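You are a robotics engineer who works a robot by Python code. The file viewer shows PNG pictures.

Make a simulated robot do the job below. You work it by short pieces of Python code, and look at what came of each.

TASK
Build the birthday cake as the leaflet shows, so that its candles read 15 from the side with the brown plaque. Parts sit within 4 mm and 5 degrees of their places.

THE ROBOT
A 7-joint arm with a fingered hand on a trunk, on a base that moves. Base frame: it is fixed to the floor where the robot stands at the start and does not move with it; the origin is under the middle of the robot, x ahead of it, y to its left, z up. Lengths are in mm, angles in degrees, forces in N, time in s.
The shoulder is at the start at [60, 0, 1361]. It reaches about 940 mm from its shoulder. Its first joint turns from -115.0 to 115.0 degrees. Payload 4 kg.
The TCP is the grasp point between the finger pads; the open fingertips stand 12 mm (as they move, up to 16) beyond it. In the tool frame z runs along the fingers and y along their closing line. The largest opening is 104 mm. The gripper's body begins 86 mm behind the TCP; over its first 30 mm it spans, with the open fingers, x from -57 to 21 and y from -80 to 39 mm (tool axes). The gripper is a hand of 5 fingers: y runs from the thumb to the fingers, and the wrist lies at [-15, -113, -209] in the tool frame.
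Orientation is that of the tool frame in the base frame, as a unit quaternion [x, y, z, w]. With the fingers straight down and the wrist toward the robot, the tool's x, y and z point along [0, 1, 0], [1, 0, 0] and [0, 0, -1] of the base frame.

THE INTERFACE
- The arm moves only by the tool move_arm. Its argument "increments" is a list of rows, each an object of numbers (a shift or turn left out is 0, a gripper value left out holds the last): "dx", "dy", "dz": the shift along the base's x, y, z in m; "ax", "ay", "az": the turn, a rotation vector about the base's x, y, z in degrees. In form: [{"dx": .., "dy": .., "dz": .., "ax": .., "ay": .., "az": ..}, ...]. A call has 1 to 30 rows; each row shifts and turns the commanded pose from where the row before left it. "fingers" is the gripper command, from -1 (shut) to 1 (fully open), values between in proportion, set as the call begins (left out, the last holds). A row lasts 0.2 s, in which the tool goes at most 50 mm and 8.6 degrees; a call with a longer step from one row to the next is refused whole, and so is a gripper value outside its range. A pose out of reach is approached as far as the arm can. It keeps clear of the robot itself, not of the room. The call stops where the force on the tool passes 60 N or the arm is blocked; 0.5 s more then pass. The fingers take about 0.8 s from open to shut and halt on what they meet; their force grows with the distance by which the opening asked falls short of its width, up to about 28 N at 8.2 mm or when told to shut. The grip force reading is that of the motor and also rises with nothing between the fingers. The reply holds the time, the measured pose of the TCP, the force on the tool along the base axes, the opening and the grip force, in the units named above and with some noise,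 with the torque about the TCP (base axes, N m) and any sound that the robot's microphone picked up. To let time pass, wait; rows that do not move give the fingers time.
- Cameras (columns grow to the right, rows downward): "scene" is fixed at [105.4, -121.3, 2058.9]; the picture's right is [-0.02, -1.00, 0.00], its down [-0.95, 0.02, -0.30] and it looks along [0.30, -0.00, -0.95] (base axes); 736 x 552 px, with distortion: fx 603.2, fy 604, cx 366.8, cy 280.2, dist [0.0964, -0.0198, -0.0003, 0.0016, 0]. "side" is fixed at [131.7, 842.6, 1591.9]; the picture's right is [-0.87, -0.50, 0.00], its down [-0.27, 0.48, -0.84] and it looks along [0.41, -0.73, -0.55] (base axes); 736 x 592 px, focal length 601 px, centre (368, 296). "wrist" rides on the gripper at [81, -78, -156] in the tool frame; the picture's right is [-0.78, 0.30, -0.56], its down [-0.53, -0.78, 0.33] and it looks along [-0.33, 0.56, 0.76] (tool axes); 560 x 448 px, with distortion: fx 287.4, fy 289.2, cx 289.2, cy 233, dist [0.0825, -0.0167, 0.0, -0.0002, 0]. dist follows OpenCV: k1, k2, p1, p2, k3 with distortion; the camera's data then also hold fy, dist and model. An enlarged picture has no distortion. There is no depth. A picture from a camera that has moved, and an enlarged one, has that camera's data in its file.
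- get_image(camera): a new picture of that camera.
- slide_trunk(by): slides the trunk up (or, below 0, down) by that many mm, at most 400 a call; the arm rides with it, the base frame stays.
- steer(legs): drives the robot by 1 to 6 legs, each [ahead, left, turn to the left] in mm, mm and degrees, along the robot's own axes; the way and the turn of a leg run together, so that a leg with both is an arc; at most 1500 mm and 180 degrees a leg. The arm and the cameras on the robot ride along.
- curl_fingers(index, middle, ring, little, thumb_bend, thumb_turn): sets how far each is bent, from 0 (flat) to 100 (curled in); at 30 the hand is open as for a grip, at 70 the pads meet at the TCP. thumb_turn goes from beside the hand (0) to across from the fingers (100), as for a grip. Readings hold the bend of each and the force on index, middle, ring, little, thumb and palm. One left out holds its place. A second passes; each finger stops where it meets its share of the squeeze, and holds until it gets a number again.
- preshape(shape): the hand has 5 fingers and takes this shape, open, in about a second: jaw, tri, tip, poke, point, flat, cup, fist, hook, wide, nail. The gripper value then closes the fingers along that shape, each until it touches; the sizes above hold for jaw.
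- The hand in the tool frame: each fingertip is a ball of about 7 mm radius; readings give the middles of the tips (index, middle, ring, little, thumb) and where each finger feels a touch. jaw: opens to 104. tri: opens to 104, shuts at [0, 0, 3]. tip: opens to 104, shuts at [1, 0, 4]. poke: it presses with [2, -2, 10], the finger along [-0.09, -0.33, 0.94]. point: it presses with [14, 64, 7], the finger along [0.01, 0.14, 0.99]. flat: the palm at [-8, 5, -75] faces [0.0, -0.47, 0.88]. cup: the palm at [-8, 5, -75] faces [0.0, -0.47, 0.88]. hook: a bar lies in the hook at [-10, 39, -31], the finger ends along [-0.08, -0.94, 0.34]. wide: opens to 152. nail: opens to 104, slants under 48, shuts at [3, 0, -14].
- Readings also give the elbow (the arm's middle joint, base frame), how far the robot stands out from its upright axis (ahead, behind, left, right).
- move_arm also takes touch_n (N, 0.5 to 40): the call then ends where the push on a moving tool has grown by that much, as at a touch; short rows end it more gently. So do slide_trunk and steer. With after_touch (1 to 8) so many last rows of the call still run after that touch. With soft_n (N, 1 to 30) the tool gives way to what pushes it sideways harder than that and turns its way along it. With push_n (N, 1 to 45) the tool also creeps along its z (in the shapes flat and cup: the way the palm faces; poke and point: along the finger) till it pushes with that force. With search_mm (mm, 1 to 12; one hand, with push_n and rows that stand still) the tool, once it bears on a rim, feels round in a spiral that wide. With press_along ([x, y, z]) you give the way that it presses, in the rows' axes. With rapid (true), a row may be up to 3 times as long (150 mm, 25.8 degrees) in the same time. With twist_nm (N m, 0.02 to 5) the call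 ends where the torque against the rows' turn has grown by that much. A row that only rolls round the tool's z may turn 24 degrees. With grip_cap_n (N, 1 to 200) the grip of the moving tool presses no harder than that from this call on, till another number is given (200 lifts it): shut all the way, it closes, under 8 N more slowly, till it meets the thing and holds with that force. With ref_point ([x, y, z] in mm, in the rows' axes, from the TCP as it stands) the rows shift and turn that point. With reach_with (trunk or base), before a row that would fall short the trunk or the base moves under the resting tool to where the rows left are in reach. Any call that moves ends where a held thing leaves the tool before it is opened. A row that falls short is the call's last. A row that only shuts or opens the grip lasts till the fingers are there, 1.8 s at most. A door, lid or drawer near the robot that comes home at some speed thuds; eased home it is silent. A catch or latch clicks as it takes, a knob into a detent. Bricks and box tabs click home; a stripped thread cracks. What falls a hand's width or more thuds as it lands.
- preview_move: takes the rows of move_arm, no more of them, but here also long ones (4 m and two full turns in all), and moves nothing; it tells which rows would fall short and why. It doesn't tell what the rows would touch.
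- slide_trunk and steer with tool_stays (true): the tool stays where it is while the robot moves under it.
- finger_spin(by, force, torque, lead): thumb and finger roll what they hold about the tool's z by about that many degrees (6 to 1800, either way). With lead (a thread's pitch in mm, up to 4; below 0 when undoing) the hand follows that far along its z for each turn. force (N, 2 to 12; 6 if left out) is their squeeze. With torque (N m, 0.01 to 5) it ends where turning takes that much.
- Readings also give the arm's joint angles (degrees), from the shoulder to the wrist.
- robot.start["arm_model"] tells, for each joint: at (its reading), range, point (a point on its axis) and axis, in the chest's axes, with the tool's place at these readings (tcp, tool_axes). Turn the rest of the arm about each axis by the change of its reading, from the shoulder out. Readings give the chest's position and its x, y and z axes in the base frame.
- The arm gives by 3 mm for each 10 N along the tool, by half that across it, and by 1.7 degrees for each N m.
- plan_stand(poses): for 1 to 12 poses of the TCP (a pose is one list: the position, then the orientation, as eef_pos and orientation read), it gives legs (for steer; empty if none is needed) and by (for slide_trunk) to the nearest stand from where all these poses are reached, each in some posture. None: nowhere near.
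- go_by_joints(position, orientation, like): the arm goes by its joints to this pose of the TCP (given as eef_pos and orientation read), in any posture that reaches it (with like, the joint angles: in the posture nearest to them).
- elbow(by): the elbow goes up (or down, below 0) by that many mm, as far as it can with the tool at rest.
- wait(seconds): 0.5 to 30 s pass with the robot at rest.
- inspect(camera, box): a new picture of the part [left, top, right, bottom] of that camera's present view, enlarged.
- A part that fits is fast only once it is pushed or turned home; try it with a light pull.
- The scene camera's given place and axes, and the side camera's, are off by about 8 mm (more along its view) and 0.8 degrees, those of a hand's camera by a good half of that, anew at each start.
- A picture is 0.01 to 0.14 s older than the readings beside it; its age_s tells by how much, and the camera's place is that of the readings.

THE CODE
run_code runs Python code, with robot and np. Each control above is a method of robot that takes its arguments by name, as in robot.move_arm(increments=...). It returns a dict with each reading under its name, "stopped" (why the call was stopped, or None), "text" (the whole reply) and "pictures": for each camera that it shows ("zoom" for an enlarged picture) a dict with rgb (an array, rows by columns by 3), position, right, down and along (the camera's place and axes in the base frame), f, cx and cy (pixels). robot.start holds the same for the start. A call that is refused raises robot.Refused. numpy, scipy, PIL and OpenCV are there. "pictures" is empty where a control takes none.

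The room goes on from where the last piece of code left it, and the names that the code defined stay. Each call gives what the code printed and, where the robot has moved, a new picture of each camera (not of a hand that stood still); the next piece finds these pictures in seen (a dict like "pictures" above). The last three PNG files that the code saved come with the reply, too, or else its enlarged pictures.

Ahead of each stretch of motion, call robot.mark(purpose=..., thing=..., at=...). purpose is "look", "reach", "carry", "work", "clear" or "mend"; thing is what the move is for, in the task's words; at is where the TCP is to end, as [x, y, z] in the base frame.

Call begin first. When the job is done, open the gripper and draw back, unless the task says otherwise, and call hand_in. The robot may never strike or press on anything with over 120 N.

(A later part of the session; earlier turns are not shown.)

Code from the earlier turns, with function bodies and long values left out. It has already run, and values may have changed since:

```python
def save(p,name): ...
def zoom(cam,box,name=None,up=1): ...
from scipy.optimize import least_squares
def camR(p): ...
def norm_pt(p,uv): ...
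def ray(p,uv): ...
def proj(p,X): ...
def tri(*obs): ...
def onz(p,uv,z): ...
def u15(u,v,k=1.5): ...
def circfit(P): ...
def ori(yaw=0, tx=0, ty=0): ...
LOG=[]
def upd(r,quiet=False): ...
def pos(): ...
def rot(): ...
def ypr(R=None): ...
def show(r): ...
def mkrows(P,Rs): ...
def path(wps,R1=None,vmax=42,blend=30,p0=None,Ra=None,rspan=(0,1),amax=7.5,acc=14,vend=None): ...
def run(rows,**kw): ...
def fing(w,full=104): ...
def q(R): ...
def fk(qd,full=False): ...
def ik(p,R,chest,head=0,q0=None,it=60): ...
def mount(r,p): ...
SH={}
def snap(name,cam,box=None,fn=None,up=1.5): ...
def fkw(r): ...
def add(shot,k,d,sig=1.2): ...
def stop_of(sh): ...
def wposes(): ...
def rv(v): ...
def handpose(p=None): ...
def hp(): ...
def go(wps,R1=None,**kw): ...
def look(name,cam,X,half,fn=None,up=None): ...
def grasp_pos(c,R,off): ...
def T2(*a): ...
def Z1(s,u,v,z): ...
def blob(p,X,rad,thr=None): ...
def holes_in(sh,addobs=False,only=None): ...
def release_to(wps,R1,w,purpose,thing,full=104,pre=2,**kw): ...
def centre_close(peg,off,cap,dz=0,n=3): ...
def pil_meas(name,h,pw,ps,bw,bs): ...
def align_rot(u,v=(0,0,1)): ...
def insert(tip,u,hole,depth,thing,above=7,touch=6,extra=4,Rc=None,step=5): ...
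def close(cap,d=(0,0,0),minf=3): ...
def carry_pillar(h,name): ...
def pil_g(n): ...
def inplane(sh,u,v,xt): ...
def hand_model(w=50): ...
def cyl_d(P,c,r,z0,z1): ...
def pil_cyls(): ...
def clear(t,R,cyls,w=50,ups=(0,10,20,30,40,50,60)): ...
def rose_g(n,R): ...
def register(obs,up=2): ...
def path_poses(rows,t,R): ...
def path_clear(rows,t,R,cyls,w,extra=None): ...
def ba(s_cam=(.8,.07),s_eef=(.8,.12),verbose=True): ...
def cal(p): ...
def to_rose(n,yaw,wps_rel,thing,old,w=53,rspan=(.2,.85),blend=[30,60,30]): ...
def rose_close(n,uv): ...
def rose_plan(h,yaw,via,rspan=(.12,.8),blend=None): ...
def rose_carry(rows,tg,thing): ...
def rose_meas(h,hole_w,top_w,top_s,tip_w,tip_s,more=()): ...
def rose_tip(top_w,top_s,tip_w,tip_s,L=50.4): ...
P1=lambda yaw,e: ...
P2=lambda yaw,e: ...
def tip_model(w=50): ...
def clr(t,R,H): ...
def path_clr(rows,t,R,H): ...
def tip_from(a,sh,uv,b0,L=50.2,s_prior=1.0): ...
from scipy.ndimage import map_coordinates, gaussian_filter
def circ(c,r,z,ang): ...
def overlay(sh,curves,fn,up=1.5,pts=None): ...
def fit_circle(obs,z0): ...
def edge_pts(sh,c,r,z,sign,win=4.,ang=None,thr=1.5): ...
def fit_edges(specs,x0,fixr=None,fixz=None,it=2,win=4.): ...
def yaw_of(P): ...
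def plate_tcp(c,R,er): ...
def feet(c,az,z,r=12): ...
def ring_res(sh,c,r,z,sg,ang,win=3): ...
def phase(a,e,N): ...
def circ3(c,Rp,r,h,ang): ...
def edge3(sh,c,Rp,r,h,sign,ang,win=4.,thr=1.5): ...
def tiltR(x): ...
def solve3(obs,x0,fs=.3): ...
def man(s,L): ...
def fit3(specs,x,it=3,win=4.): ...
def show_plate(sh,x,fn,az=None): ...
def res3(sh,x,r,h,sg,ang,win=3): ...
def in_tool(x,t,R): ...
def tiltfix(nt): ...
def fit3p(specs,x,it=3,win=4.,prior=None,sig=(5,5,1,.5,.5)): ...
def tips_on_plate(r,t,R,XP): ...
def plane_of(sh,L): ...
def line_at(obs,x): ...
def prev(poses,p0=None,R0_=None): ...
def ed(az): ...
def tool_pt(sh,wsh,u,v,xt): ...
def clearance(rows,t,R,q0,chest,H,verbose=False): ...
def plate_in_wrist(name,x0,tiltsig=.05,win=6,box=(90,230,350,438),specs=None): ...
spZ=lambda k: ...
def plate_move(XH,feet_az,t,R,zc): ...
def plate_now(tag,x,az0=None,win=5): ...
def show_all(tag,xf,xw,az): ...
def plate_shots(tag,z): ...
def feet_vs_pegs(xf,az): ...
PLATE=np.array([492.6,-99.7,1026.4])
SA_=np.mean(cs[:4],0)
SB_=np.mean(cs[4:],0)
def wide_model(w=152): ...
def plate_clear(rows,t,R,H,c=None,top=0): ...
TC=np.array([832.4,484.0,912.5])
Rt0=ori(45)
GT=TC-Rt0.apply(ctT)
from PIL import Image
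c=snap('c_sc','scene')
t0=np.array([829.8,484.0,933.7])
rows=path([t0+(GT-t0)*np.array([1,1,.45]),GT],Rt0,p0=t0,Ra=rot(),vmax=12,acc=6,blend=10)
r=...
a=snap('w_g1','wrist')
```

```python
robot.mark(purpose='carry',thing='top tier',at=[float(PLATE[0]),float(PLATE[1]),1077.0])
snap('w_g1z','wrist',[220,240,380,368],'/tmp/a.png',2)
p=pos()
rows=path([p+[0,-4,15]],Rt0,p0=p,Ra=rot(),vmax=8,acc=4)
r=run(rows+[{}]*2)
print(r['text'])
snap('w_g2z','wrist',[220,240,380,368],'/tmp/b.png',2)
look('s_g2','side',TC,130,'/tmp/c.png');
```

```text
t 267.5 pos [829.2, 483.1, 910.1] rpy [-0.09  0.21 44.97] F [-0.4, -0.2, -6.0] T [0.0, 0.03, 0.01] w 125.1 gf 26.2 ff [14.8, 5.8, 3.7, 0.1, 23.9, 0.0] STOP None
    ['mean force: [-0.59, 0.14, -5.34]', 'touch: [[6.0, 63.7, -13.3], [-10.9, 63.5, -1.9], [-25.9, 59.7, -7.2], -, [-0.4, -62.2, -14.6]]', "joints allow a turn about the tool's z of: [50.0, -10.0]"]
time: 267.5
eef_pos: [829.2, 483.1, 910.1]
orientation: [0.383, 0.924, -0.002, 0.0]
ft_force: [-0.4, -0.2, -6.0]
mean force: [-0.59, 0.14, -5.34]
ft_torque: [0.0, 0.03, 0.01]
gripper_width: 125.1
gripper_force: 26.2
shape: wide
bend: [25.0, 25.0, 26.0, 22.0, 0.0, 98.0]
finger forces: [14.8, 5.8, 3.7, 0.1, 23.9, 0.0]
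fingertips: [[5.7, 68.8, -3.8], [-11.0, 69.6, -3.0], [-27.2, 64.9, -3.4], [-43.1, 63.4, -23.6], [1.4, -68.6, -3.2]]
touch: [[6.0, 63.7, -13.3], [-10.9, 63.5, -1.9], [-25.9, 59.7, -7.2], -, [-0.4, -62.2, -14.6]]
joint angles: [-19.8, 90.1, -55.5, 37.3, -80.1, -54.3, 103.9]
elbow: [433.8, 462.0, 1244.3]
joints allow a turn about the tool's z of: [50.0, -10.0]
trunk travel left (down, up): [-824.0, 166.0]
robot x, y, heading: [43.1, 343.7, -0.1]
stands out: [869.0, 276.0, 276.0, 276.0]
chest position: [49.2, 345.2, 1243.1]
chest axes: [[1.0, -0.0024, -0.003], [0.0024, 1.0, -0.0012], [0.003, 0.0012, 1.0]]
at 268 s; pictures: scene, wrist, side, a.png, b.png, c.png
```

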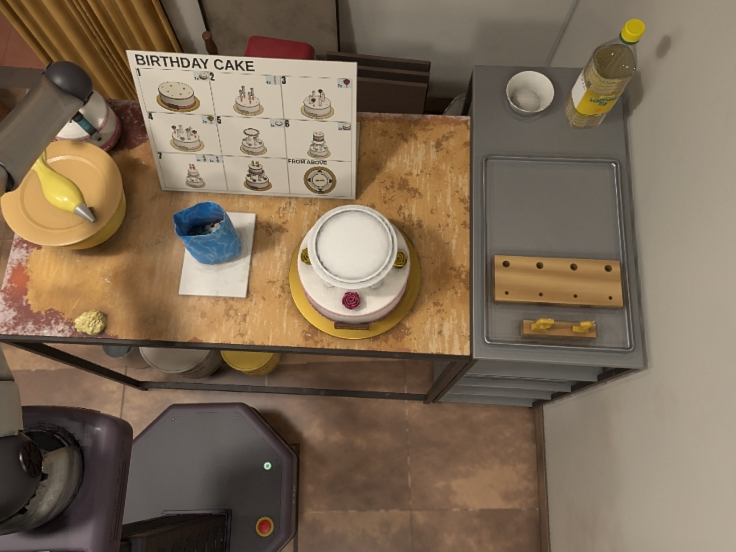

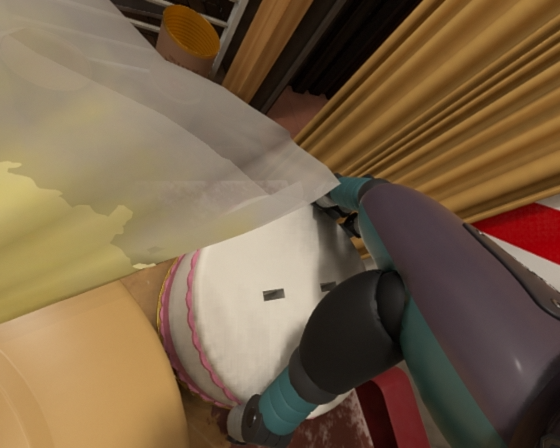

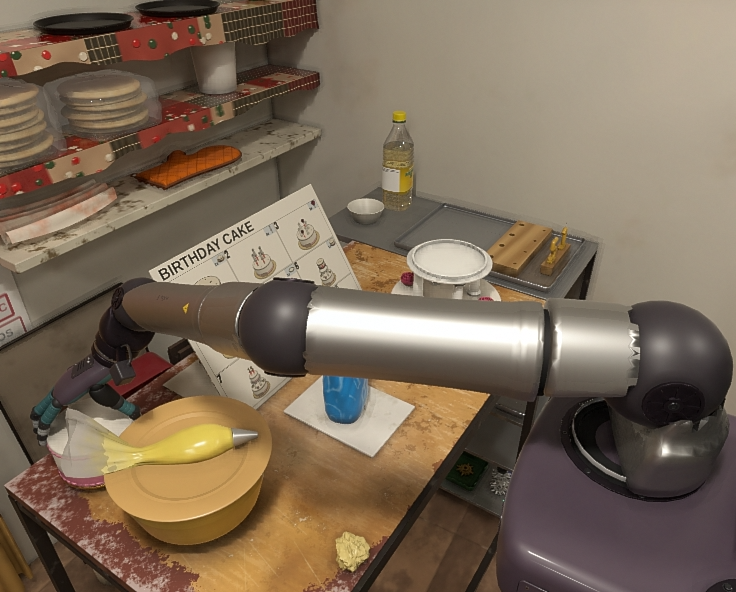

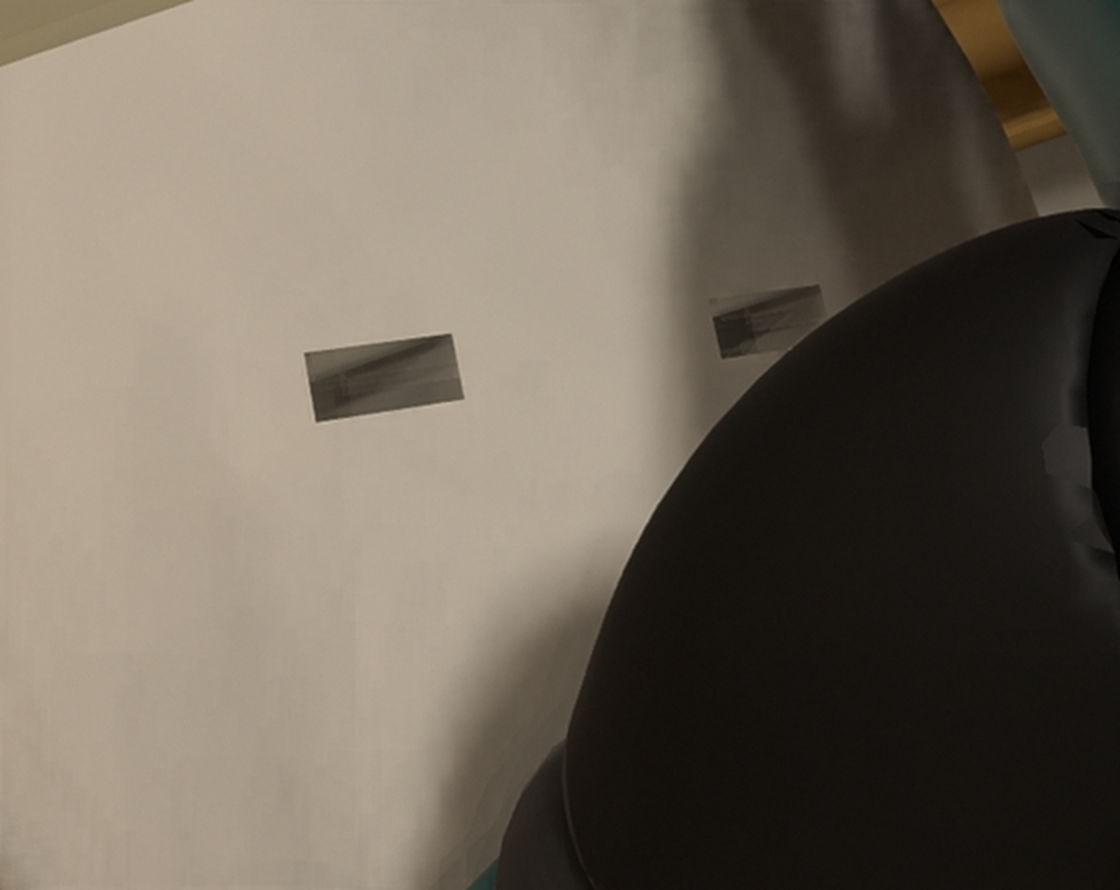

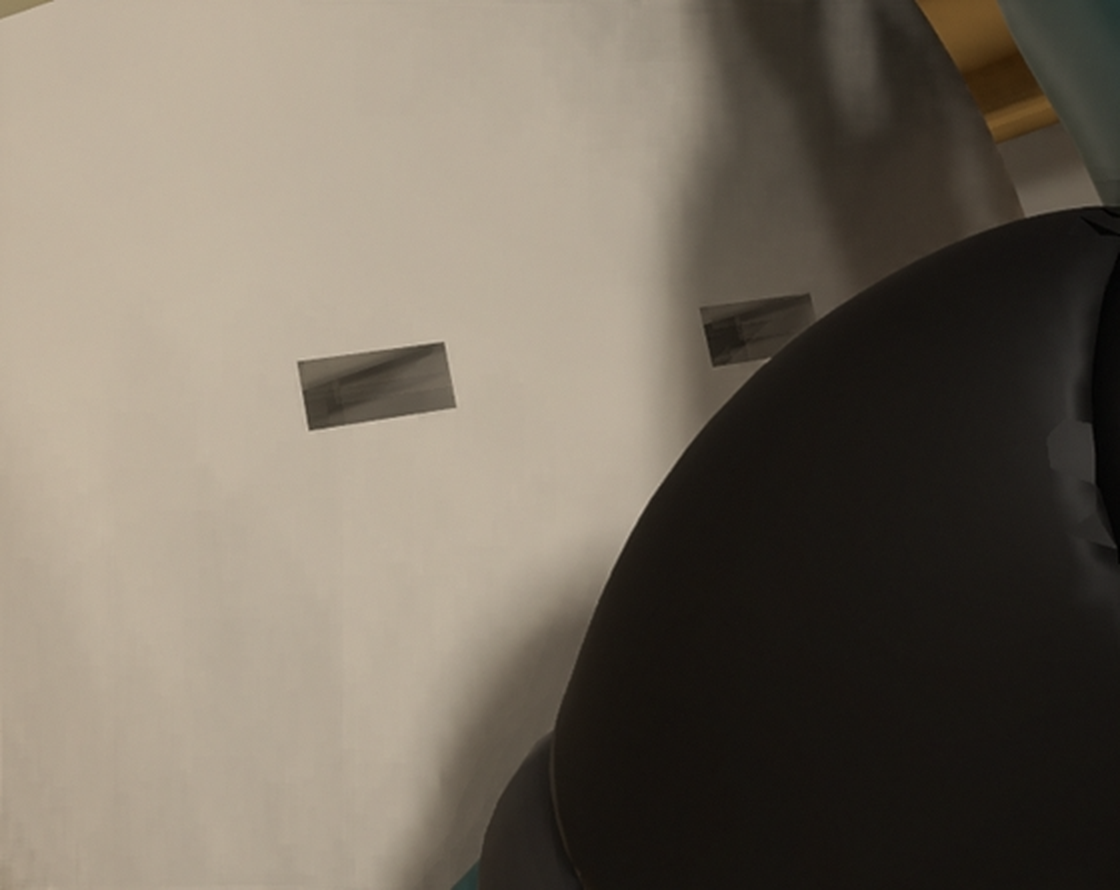

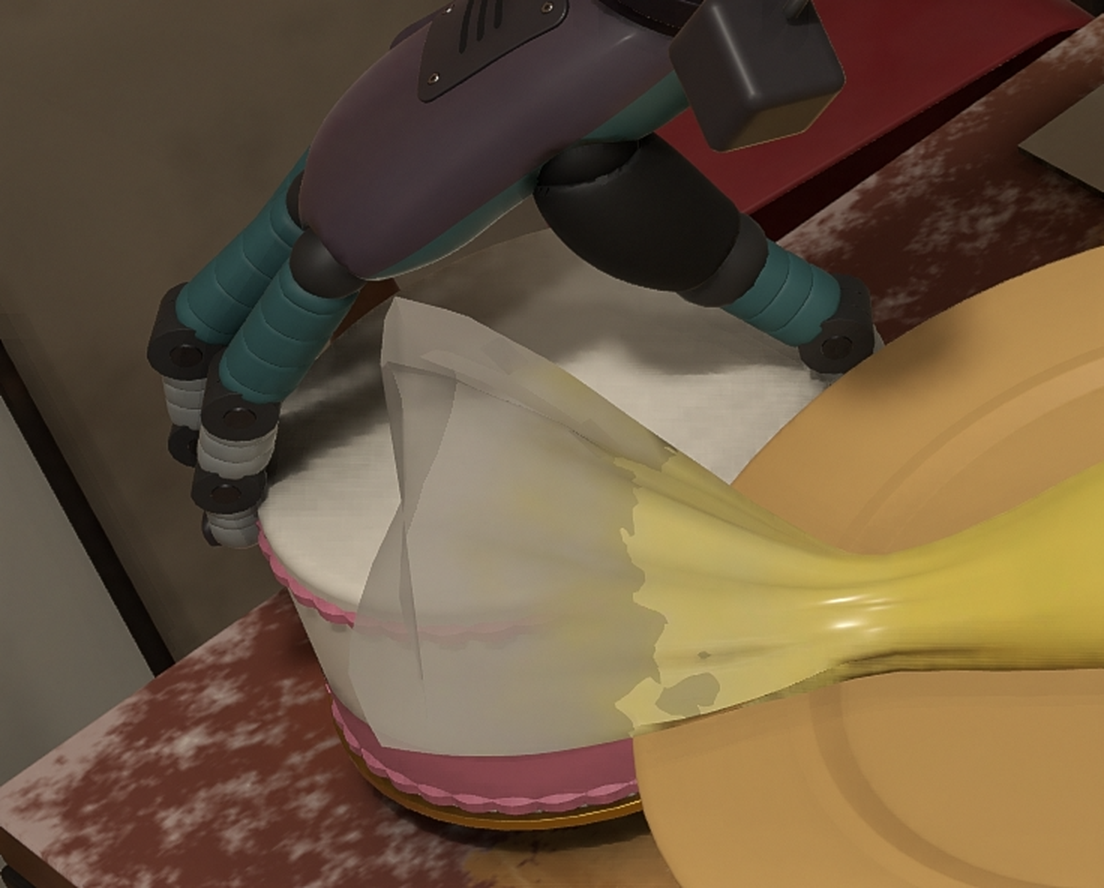

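```python
def tool_plane_pt(sh,u,v,zt,up=2):
    p=cal(SH[sh]);o,d=ray(p,u15(u,v,up));t,R=handpose(SH[sh])
    ot=R.inv().apply(o-t);dt=R.inv().apply(d)
    return ot+dt*(zt-ot[2])/dt[2]
for sh,A,B in [('w_g1z',[(305,353),(452,334),(464,399),(316,422)],[(709,298),(820,285),(722,359)]),('w_g2z',[(298,362),(444,342),(456,407),(309,431)],[(700,307),(810,294),(712,367)])]:
  for zt in (-17,-15,-13):
    a=np.array([tool_plane_pt(sh,*q,zt) for q in A]);b=np.array([tool_plane_pt(sh,*q,zt) for q in B])
    ca=a.mean(0);cb=(b[1]+b[2])/2
    d=cb-ca
    print(sh,zt,'centre',((ca+cb)/2).round(2),'sep',np.linalg.norm(d).round(2),'dir',np.degrees(np.arctan2(d[1],d[0])).round(2),'len',np.linalg.norm(a[0]-a[1]).round(2),np.linalg.norm(b[0]-b[1]).round(2))
print(np.linalg.norm(SA_-SB_),SA_,SB_)
```

```text
w_g1z -17 centre [ -3.5    0.79 -17.  ] sep 41.8 dir 145.76 len 13.82 13.83
w_g1z -15 centre [ -4.69   1.84 -15.  ] sep 42.41 dir 145.76 len 14.02 14.03
w_g1z -13 centre [ -5.88   2.88 -13.  ] sep 43.02 dir 145.76 len 14.22 14.23
w_g2z -17 centre [ -2.9   -0.34 -17.  ] sep 41.19 dir 145.84 len 13.65 13.57
w_g2z -15 centre [ -4.08   0.69 -15.  ] sep 41.78 dir 145.84 len 13.84 13.77
w_g2z -13 centre [ -5.26   1.72 -13.  ] sep 42.38 dir 145.84 len 14.04 13.96
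42.1190841106593 [853.05 480.16 912.5 ] [811.64 487.9  912.5 ]
at 268 s; pictures: none, as the robot has not moved
```

```python
ctT=np.array([-4.7,1.3,-14.0]);Rt1=ori(-37.2)
tgt=np.array([PLATE[0],PLATE[1],1020+73+6.4+9])-Rt1.apply(ctT)
t,R=handpose();print(t,pos(),tgt)
wps=[t+[4,-42,22],[t[0]+4,t[1]-44,1128],[715,420,1135],[tgt[0],tgt[1],1135],tgt]
rows=path(wps,Rt1,p0=t,Ra=R,vmax=42,blend=[20,50,70,32],rspan=(0.27,0.92),acc=10)
print(len(rows))
pv=robot.preview_move(increments=rows);print(pv['text'])
```

```text
[829.07 484.77 909.52] [829.2 483.1 910.1] [ 494.41  -95.17 1094.4 ]
26
every row is in reach
fingertips at the last pose, as now bent (base frame): [[553.0, -132.0, 1100.0], [543.0, -146.0, 1098.0], [530.0, -156.0, 1098.0], [519.0, -168.0, 1118.0], [440.0, -53.0, 1100.0]]
at 268 s; pictures: scene, wrist, side
```

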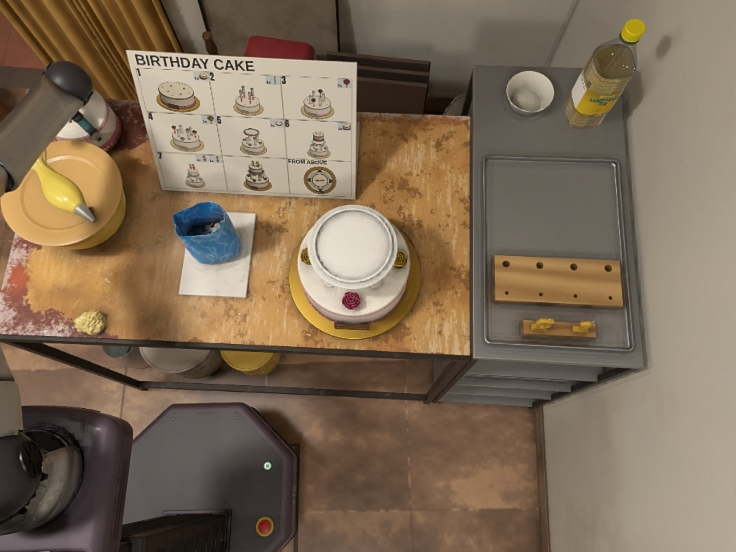

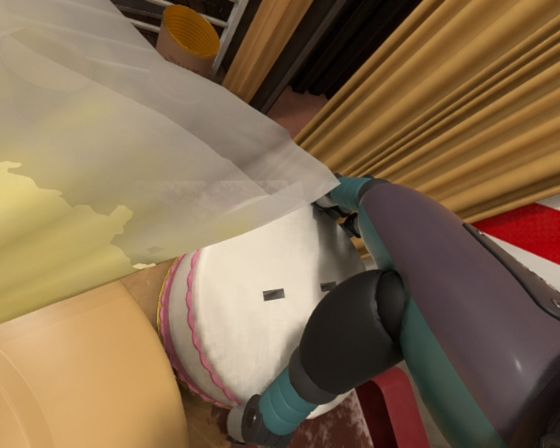

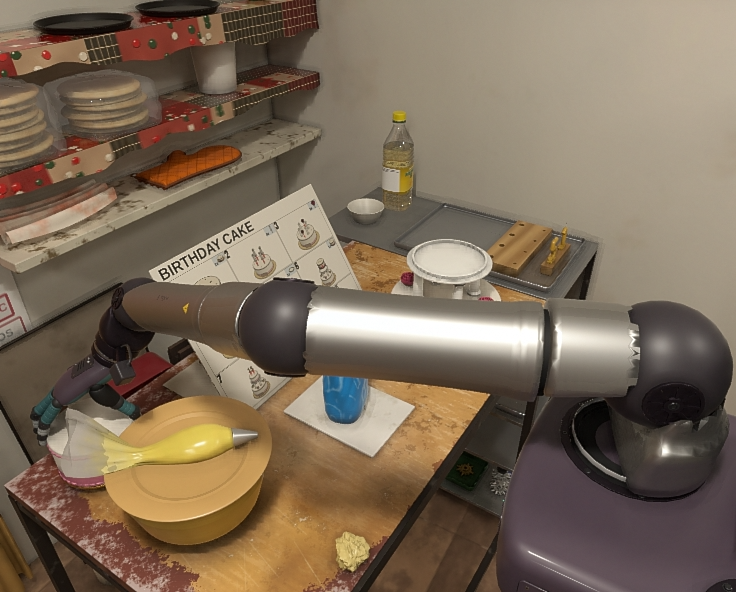

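```python
rows=path(wps,Rt1,p0=t,Ra=R,vmax=39,blend=[20,50,70,32],rspan=(0.27,0.92),acc=8,vend=8)
print(len(rows))
r=run(rows)
print(r['text'])
C_=np.array([PLATE[0],PLATE[1],1050])
snap('w_h1z','wrist',[220,240,380,368],None,2)
snap('w_h1','wrist',[100,160,420,416],'/tmp/a.png',2)
look('s_h1','side',C_,110,'/tmp/b.png')
look('c_h1','scene',C_,110,'/tmp/c.png');
```

```text
29
t 274.6 pos [493.7, -95.9, 1095.1] rpy [ -0.2    0.1  -36.77] F [-1.2, 0.0, -5.1] T [0.03, -0.01, 0.0] w 125.0 gf 25.9 ff [14.5, 6.4, 4.2, 0.0, 24.7, 0.0] STOP None
    ['touch: [[6.7, 63.3, -13.8], [-11.1, 63.8, -2.6], [-26.3, 59.7, -6.2], -, [-0.4, -62.3, -13.5]]', "joints allow a turn about the tool's z of: [40.0, -120.0]"]
time: 274.6
eef_pos: [493.7, -95.9, 1095.1]
orientation: [0.894, 0.448, -0.002, 0.0]
ft_force: [-1.2, 0.0, -5.1]
ft_torque: [0.03, -0.01, 0.0]
gripper_width: 125.0
gripper_force: 25.9
shape: wide
bend: [25.0, 25.0, 27.0, 22.0, 0.0, 98.0]
finger forces: [14.5, 6.4, 4.2, 0.0, 24.7, 0.0]
fingertips: [[6.3, 68.5, -5.0], [-11.3, 67.7, -1.8], [-28.3, 64.7, -1.9], [-43.1, 63.4, -23.6], [1.0, -67.4, -3.9]]
touch: [[6.7, 63.3, -13.8], [-11.1, 63.8, -2.6], [-26.3, 59.7, -6.2], -, [-0.4, -62.3, -13.5]]
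joint angles: [8.3, 63.7, -74.3, 92.9, -79.9, -58.3, 107.5]
elbow: [413.0, 297.8, 1398.8]
joints allow a turn about the tool's z of: [40.0, -120.0]
trunk travel left (down, up): [-824.0, 166.0]
robot x, y, heading: [43.1, 343.7, -0.1]
stands out: [519.0, 276.0, 276.0, 522.0]
chest position: [47.8, 343.4, 1243.2]
chest axes: [[1.0, -0.0024, -0.0019], [0.0024, 1.0, 0.0007], [0.0019, -0.0007, 1.0]]
at 275 s; pictures: scene, wrist, side, a.png, b.png, c.png
```

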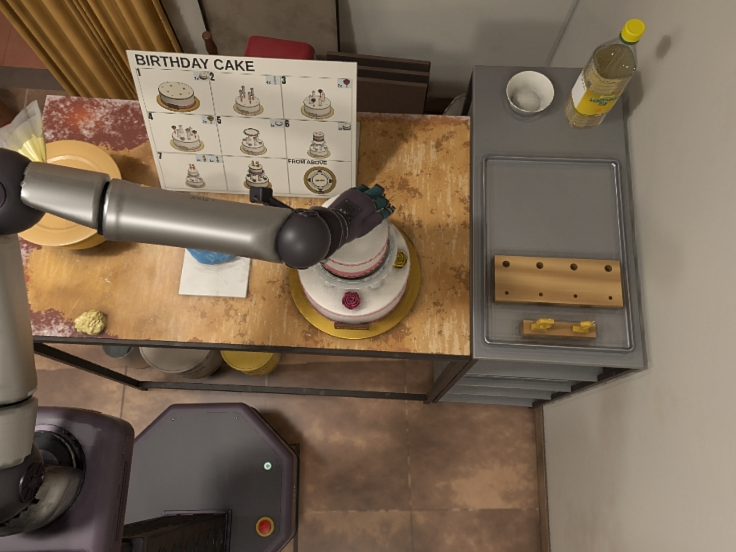

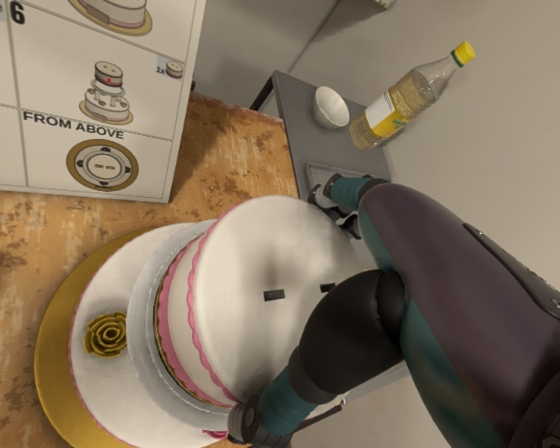

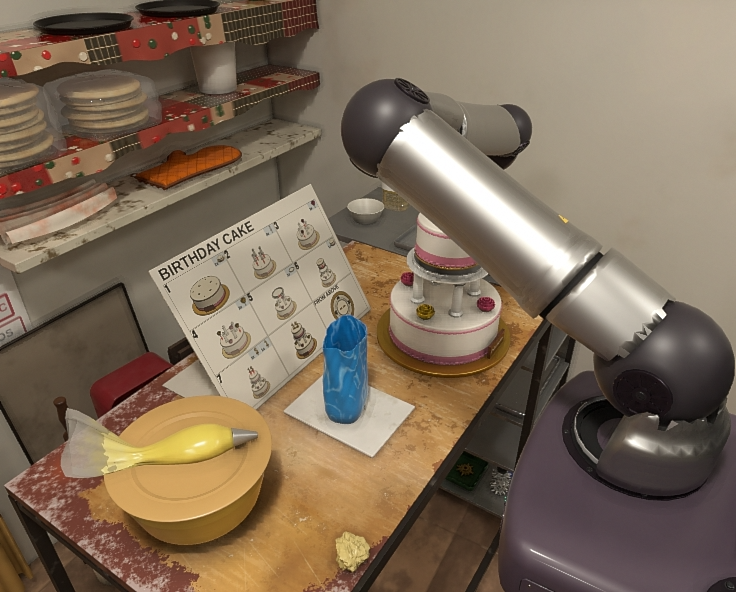

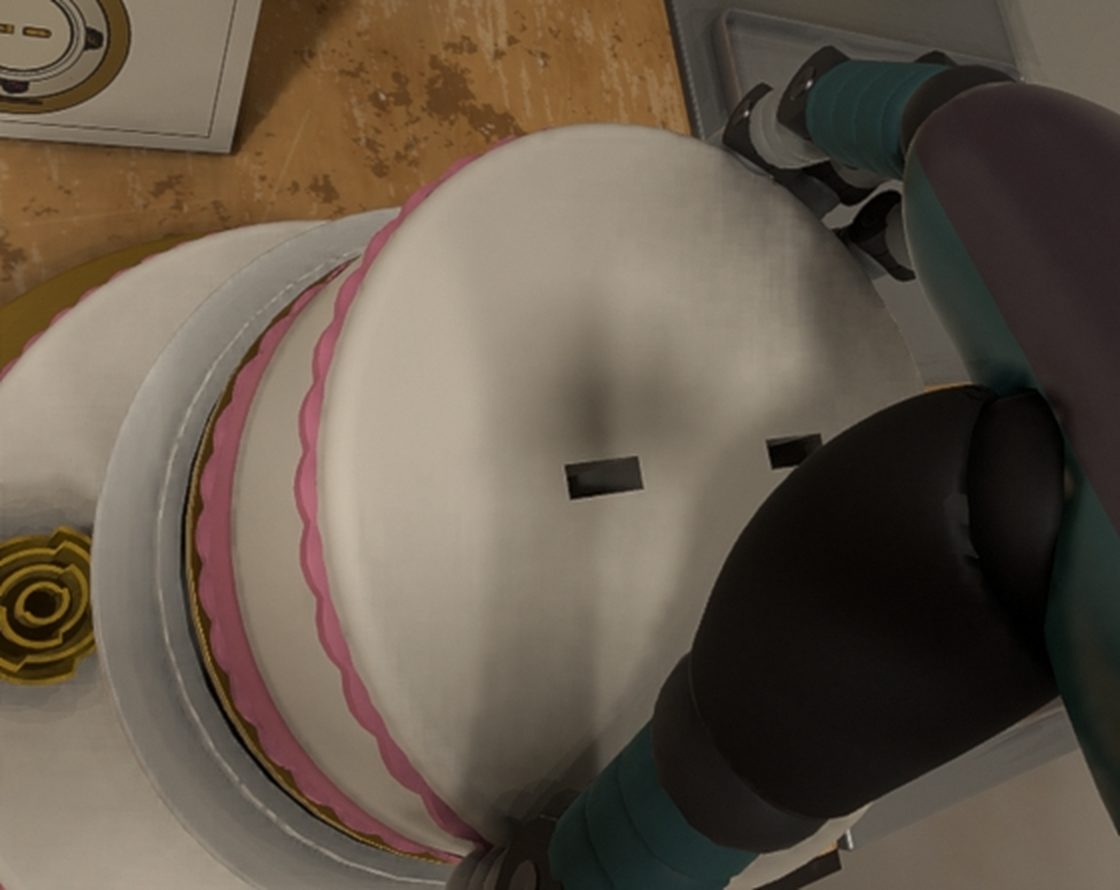

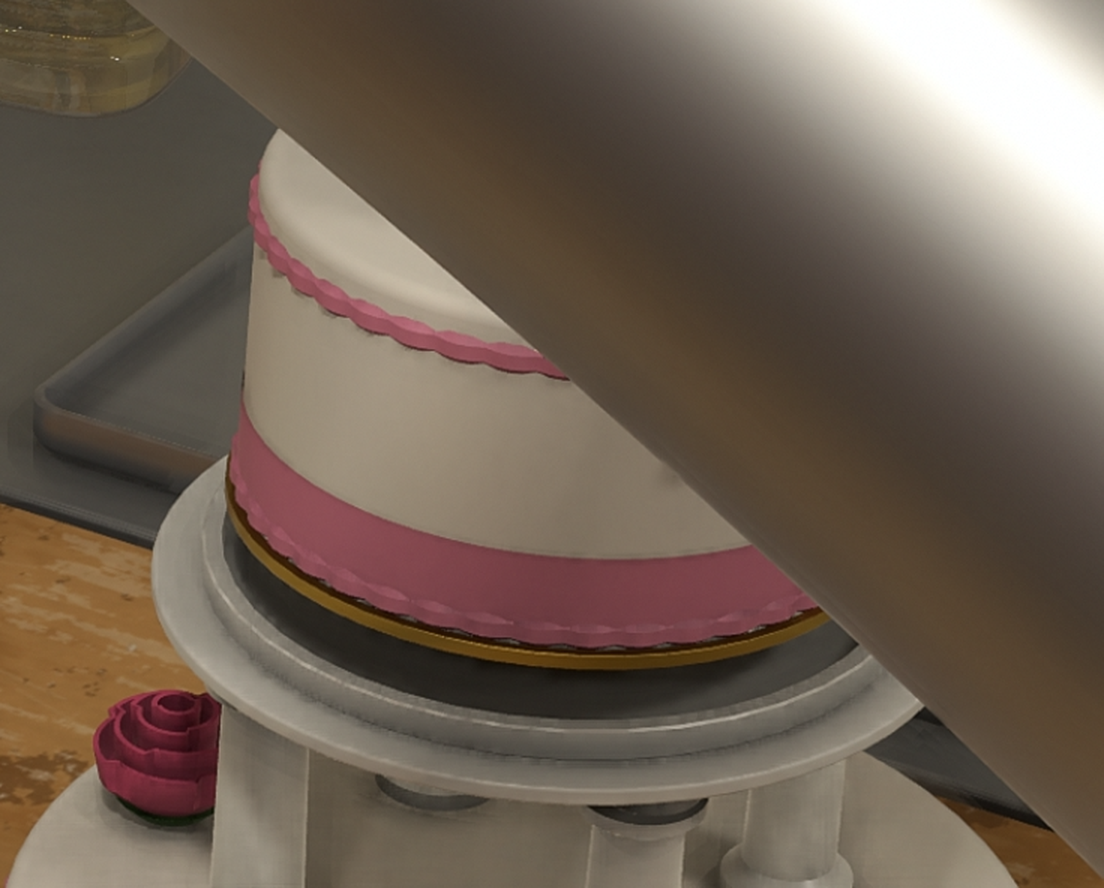

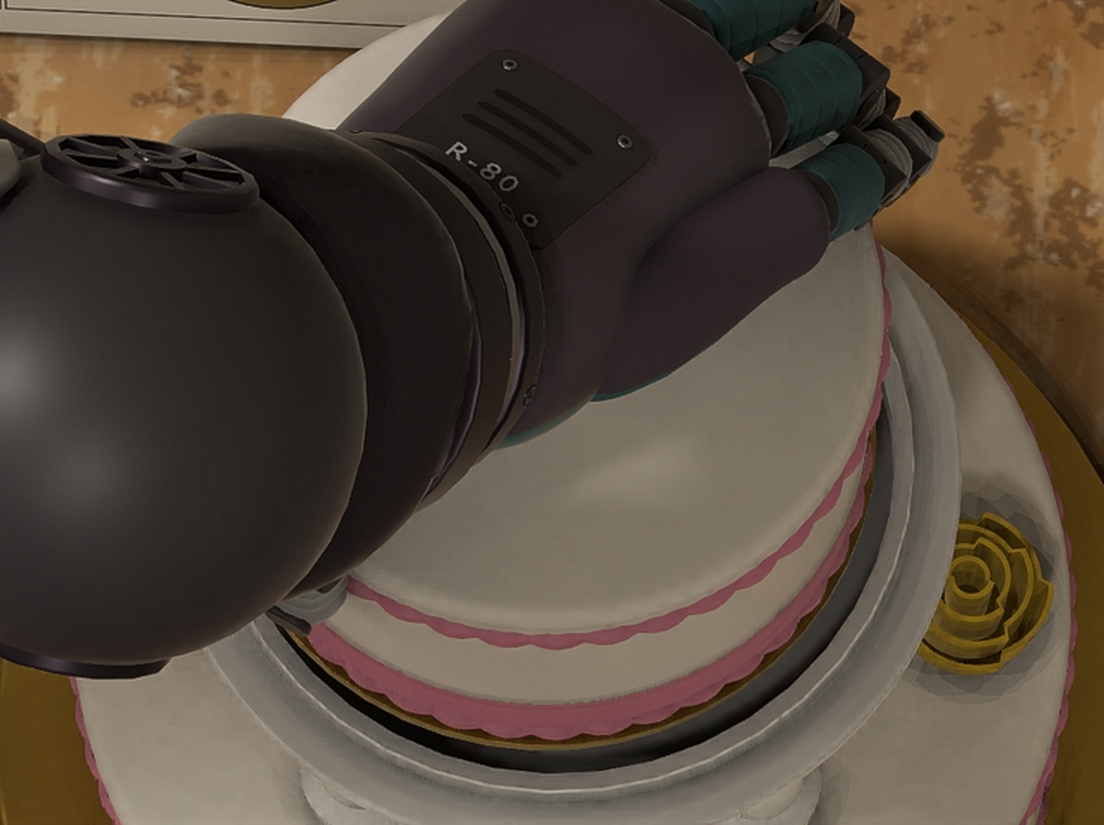

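```python
t,R=handpose();print(t,R.as_euler('xyz',degrees=True))
topc=t+R.apply(ctT);print(topc)
A=np.arange(0,360,3)
for sh,fn,up in [('w_h1','/tmp/a.png',2),('s_h1','/tmp/b.png',1.5),('c_h1','/tmp/c.png',1.5)]:
    overlay(sh,[(circ(PLATE,68,PLATE[2],A),(0,255,0)),(circ(topc,66,topc[2]-72.5,A),(255,0,0)),(circ(topc,63.5,topc[2]-3,A),(0,200,255))],fn,up)
```

```text
[ 493.    -96.03 1094.63] [-179.9     0.13   53.27]
[ 491.27 -100.56 1108.64]
at 275 s; pictures: a.png, b.png, c.png
```

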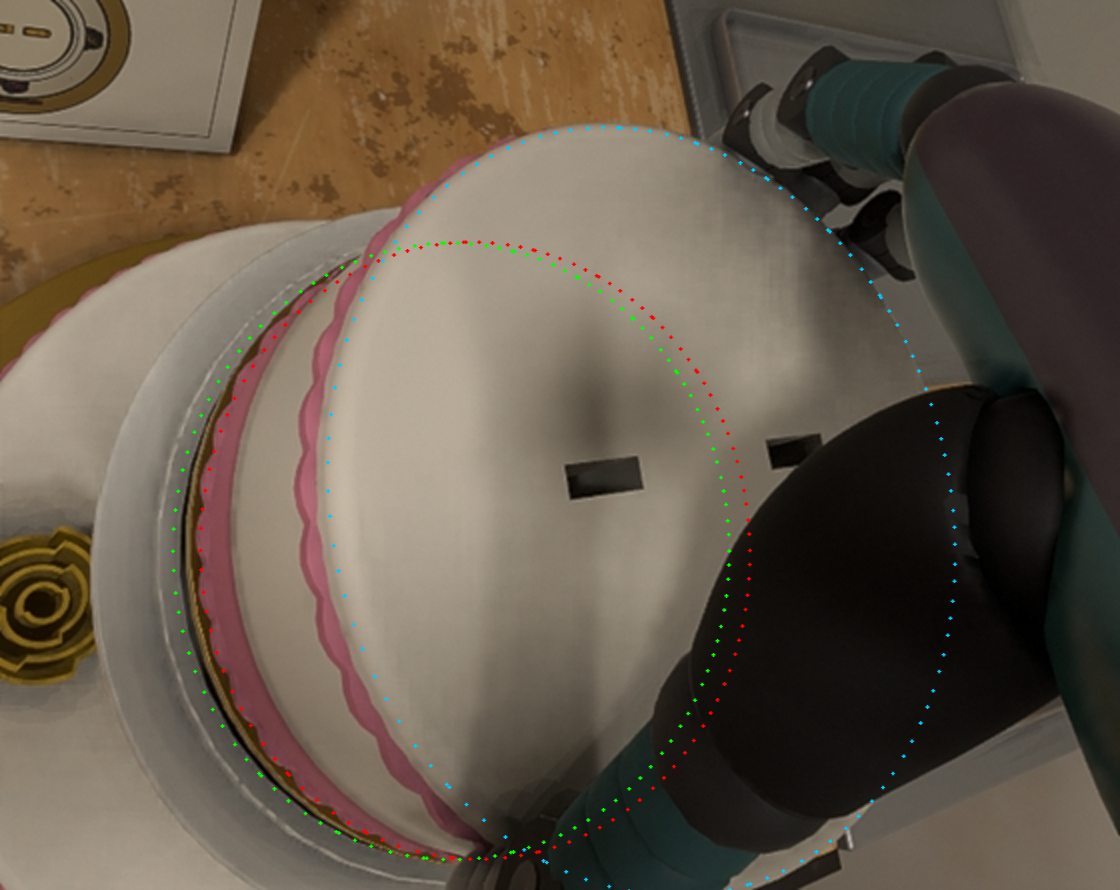

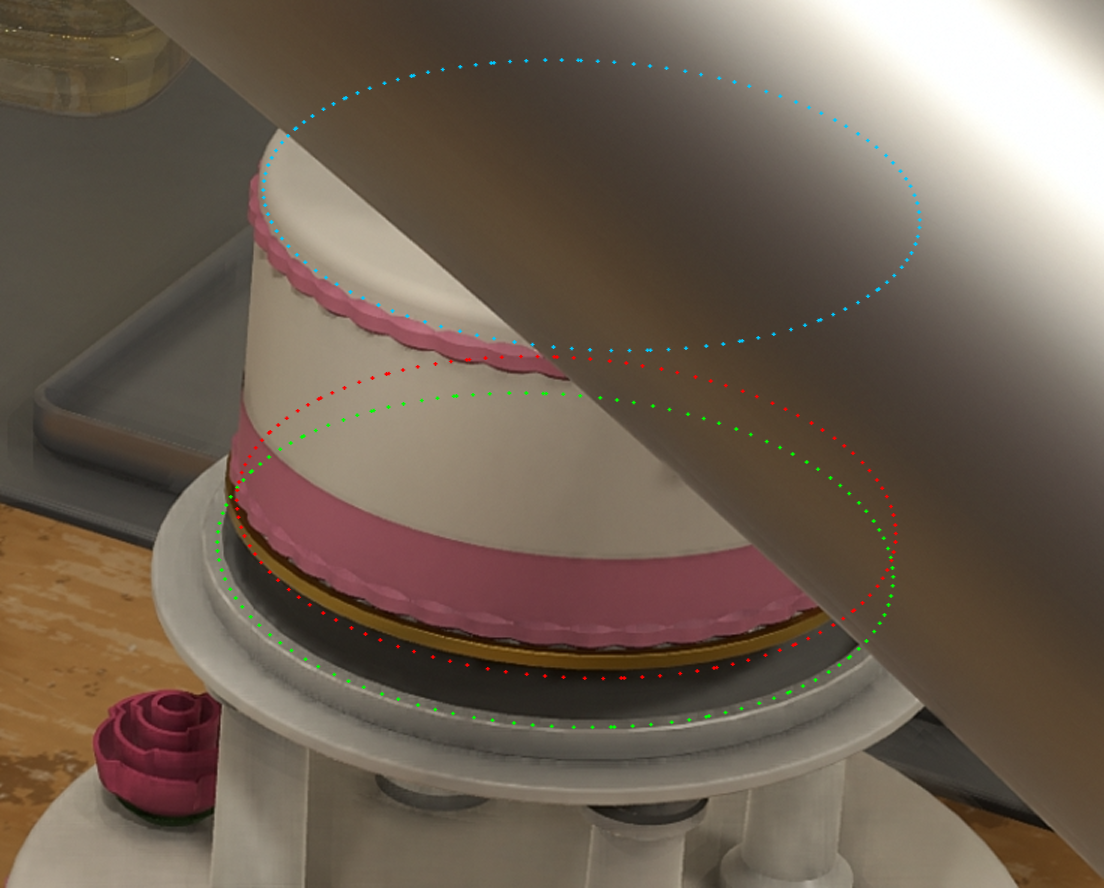

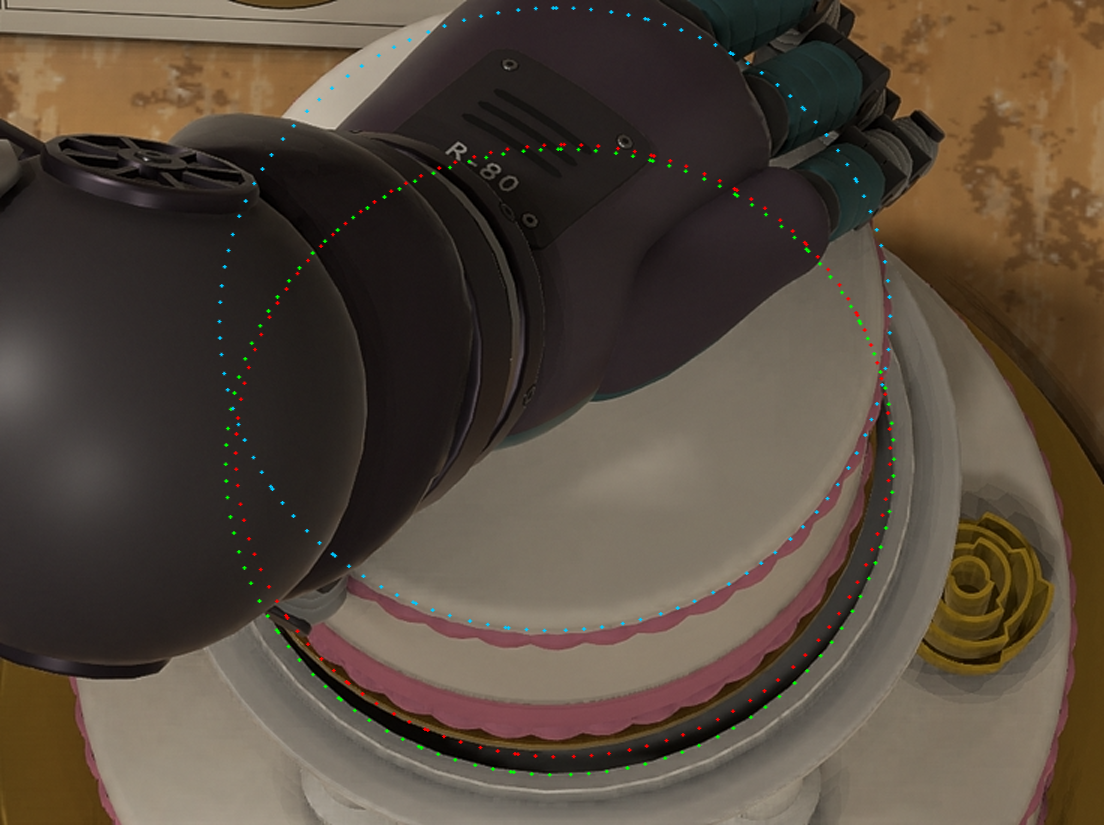

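```python
def gold_edge(sh,c,r,ang,win=12):
    p=cal(SH[sh]);I=p['rgb'].astype(float)
    g=gaussian_filter((I[...,1]-I[...,2])/(I.sum(2)/3+25),.7);ang=np.radians(ang)
    A_=proj(p,circ(c,r,c[2],ang));T=proj(p,circ(c,r,c[2],ang+.01))-A_;N=np.stack([T[:,1],-T[:,0]],1);N/=np.linalg.norm(N,axis=1)[:,None]
    N*=np.sign(((proj(p,circ(c,r+1,c[2],ang))-A_)*N).sum(1))[:,None];s=np.arange(-win,win+.01,.25);out=[]
    for a_,n,an in zip(A_,N,ang):
        Q=a_+s[:,None]*n
        if Q.min()<2 or Q[:,0].max()>g.shape[1]-2 or Q[:,1].max()>g.shape[0]-2: continue
        v=map_coordinates(g,[Q[:,1],Q[:,0]],order=1);i=np.argmax(v)
        if v[i]<.28: continue
        lo=np.median(v[min(i+16,len(v)-1):]) if i+16<len(v) else None
        if lo is None or lo>.17: continue
        th=(v[i]+lo)/2;j=i
        while j<len(v)-1 and v[j]>th: j+=1
        facing=(p['position'][:2]-c[:2]-r*np.array([np.cos(an),np.sin(an)]))@np.array([np.cos(an),np.sin(an)])
        out.append((Q[j],facing,np.degrees(an)))
    return out
def board_fit(shots,c0,r=None):
    O=[];D=[];H=[];pts={};idx=[]
    for k,(sh,a0,a1) in enumerate(shots):
        E=gold_edge(sh,c0,66,np.arange(a0,a1,2.));pts[sh]=E
        for q,fa,an in E:
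            o,d=ray(cal(SH[sh]),q);O.append(o);D.append(d);H.append(0 if fa>0 else 3);idx.append(k)
    O,D,H,idx=map(np.array,(O,D,H,idx))
    def f(x):
        Ri=tiltR(x[3:5]).inv();o=Ri.apply(O-x[:3]);d=Ri.apply(D)
        P=o+d*((H-o[:,2])/d[:,2])[:,None];rr=np.linalg.norm(P[:,:2],axis=1);u=P[:,:2]/rr[:,None]
        return np.r_[(rr-x[5])/np.sqrt(1+((u*d[:,:2]).sum(1)/d[:,2])**2),x[3:5]*.5,(x[5]-66)*(30 if r else 1)]
    s=least_squares(f,np.r_[c0,0,0,66],loss='soft_l1',f_scale=.3)
    print(s.x.round(2),[(int((idx==k).sum()),np.median(s.fun[:-3][idx==k]).round(2),np.median(abs(s.fun[:-3][idx==k])).round(2)) for k in range(len(shots))])
    return s.x,pts
c0=np.array([492.5,-98.5,1038.])
x,pts=board_fit([('s_h1',20,160),('c_h1',120,275),('w_h1',20,170)],c0)
x,pts=board_fit([('s_h1',20,160),('c_h1',120,275),('w_h1',20,170)],x[:3],r=66)
x2,_=board_fit([('s_h1',20,160),('c_h1',120,275)],x[:3])
x2,_=board_fit([('s_h1',20,160),('c_h1',120,275)],x[:3],r=66)
A=np.radians(np.arange(0,360,4.))
for sh,fn,up in [('w_h1','/tmp/a.png',2),('s_h1','/tmp/b.png',1.5),('c_h1','/tmp/c.png',1.5)]:
    overlay(sh,[(circ(PLATE,68,PLATE[2],A),(0,255,0)),(circ3(x[:3],tiltR(x[3:5]),x[5],0,A),(255,0,0))],fn,up)
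```

```text
[ 492.22  -97.47 1039.41    0.43   -0.94   66.11] [(70, np.float64(0.02), np.float64(0.1)), (69, np.float64(-0.04), np.float64(0.08)), (52, np.float64(-0.03), np.float64(0.22))]
[ 492.14  -97.42 1039.15    0.62   -0.81   66.  ] [(69, np.float64(0.04), np.float64(0.1)), (69, np.float64(-0.04), np.float64(0.08)), (52, np.float64(0.0), np.float64(0.18))]
[ 492.49  -97.46 1039.37    0.57   -1.2    66.2 ] [(69, np.float64(0.01), np.float64(0.07)), (68, np.float64(-0.0), np.float64(0.04))]
[ 492.37  -97.46 1038.85    0.9    -0.98   66.  ] [(69, np.float64(0.0), np.float64(0.07)), (68, np.float64(0.02), np.float64(0.07))]
at 275 s; pictures: a.png, b.png, c.png
```

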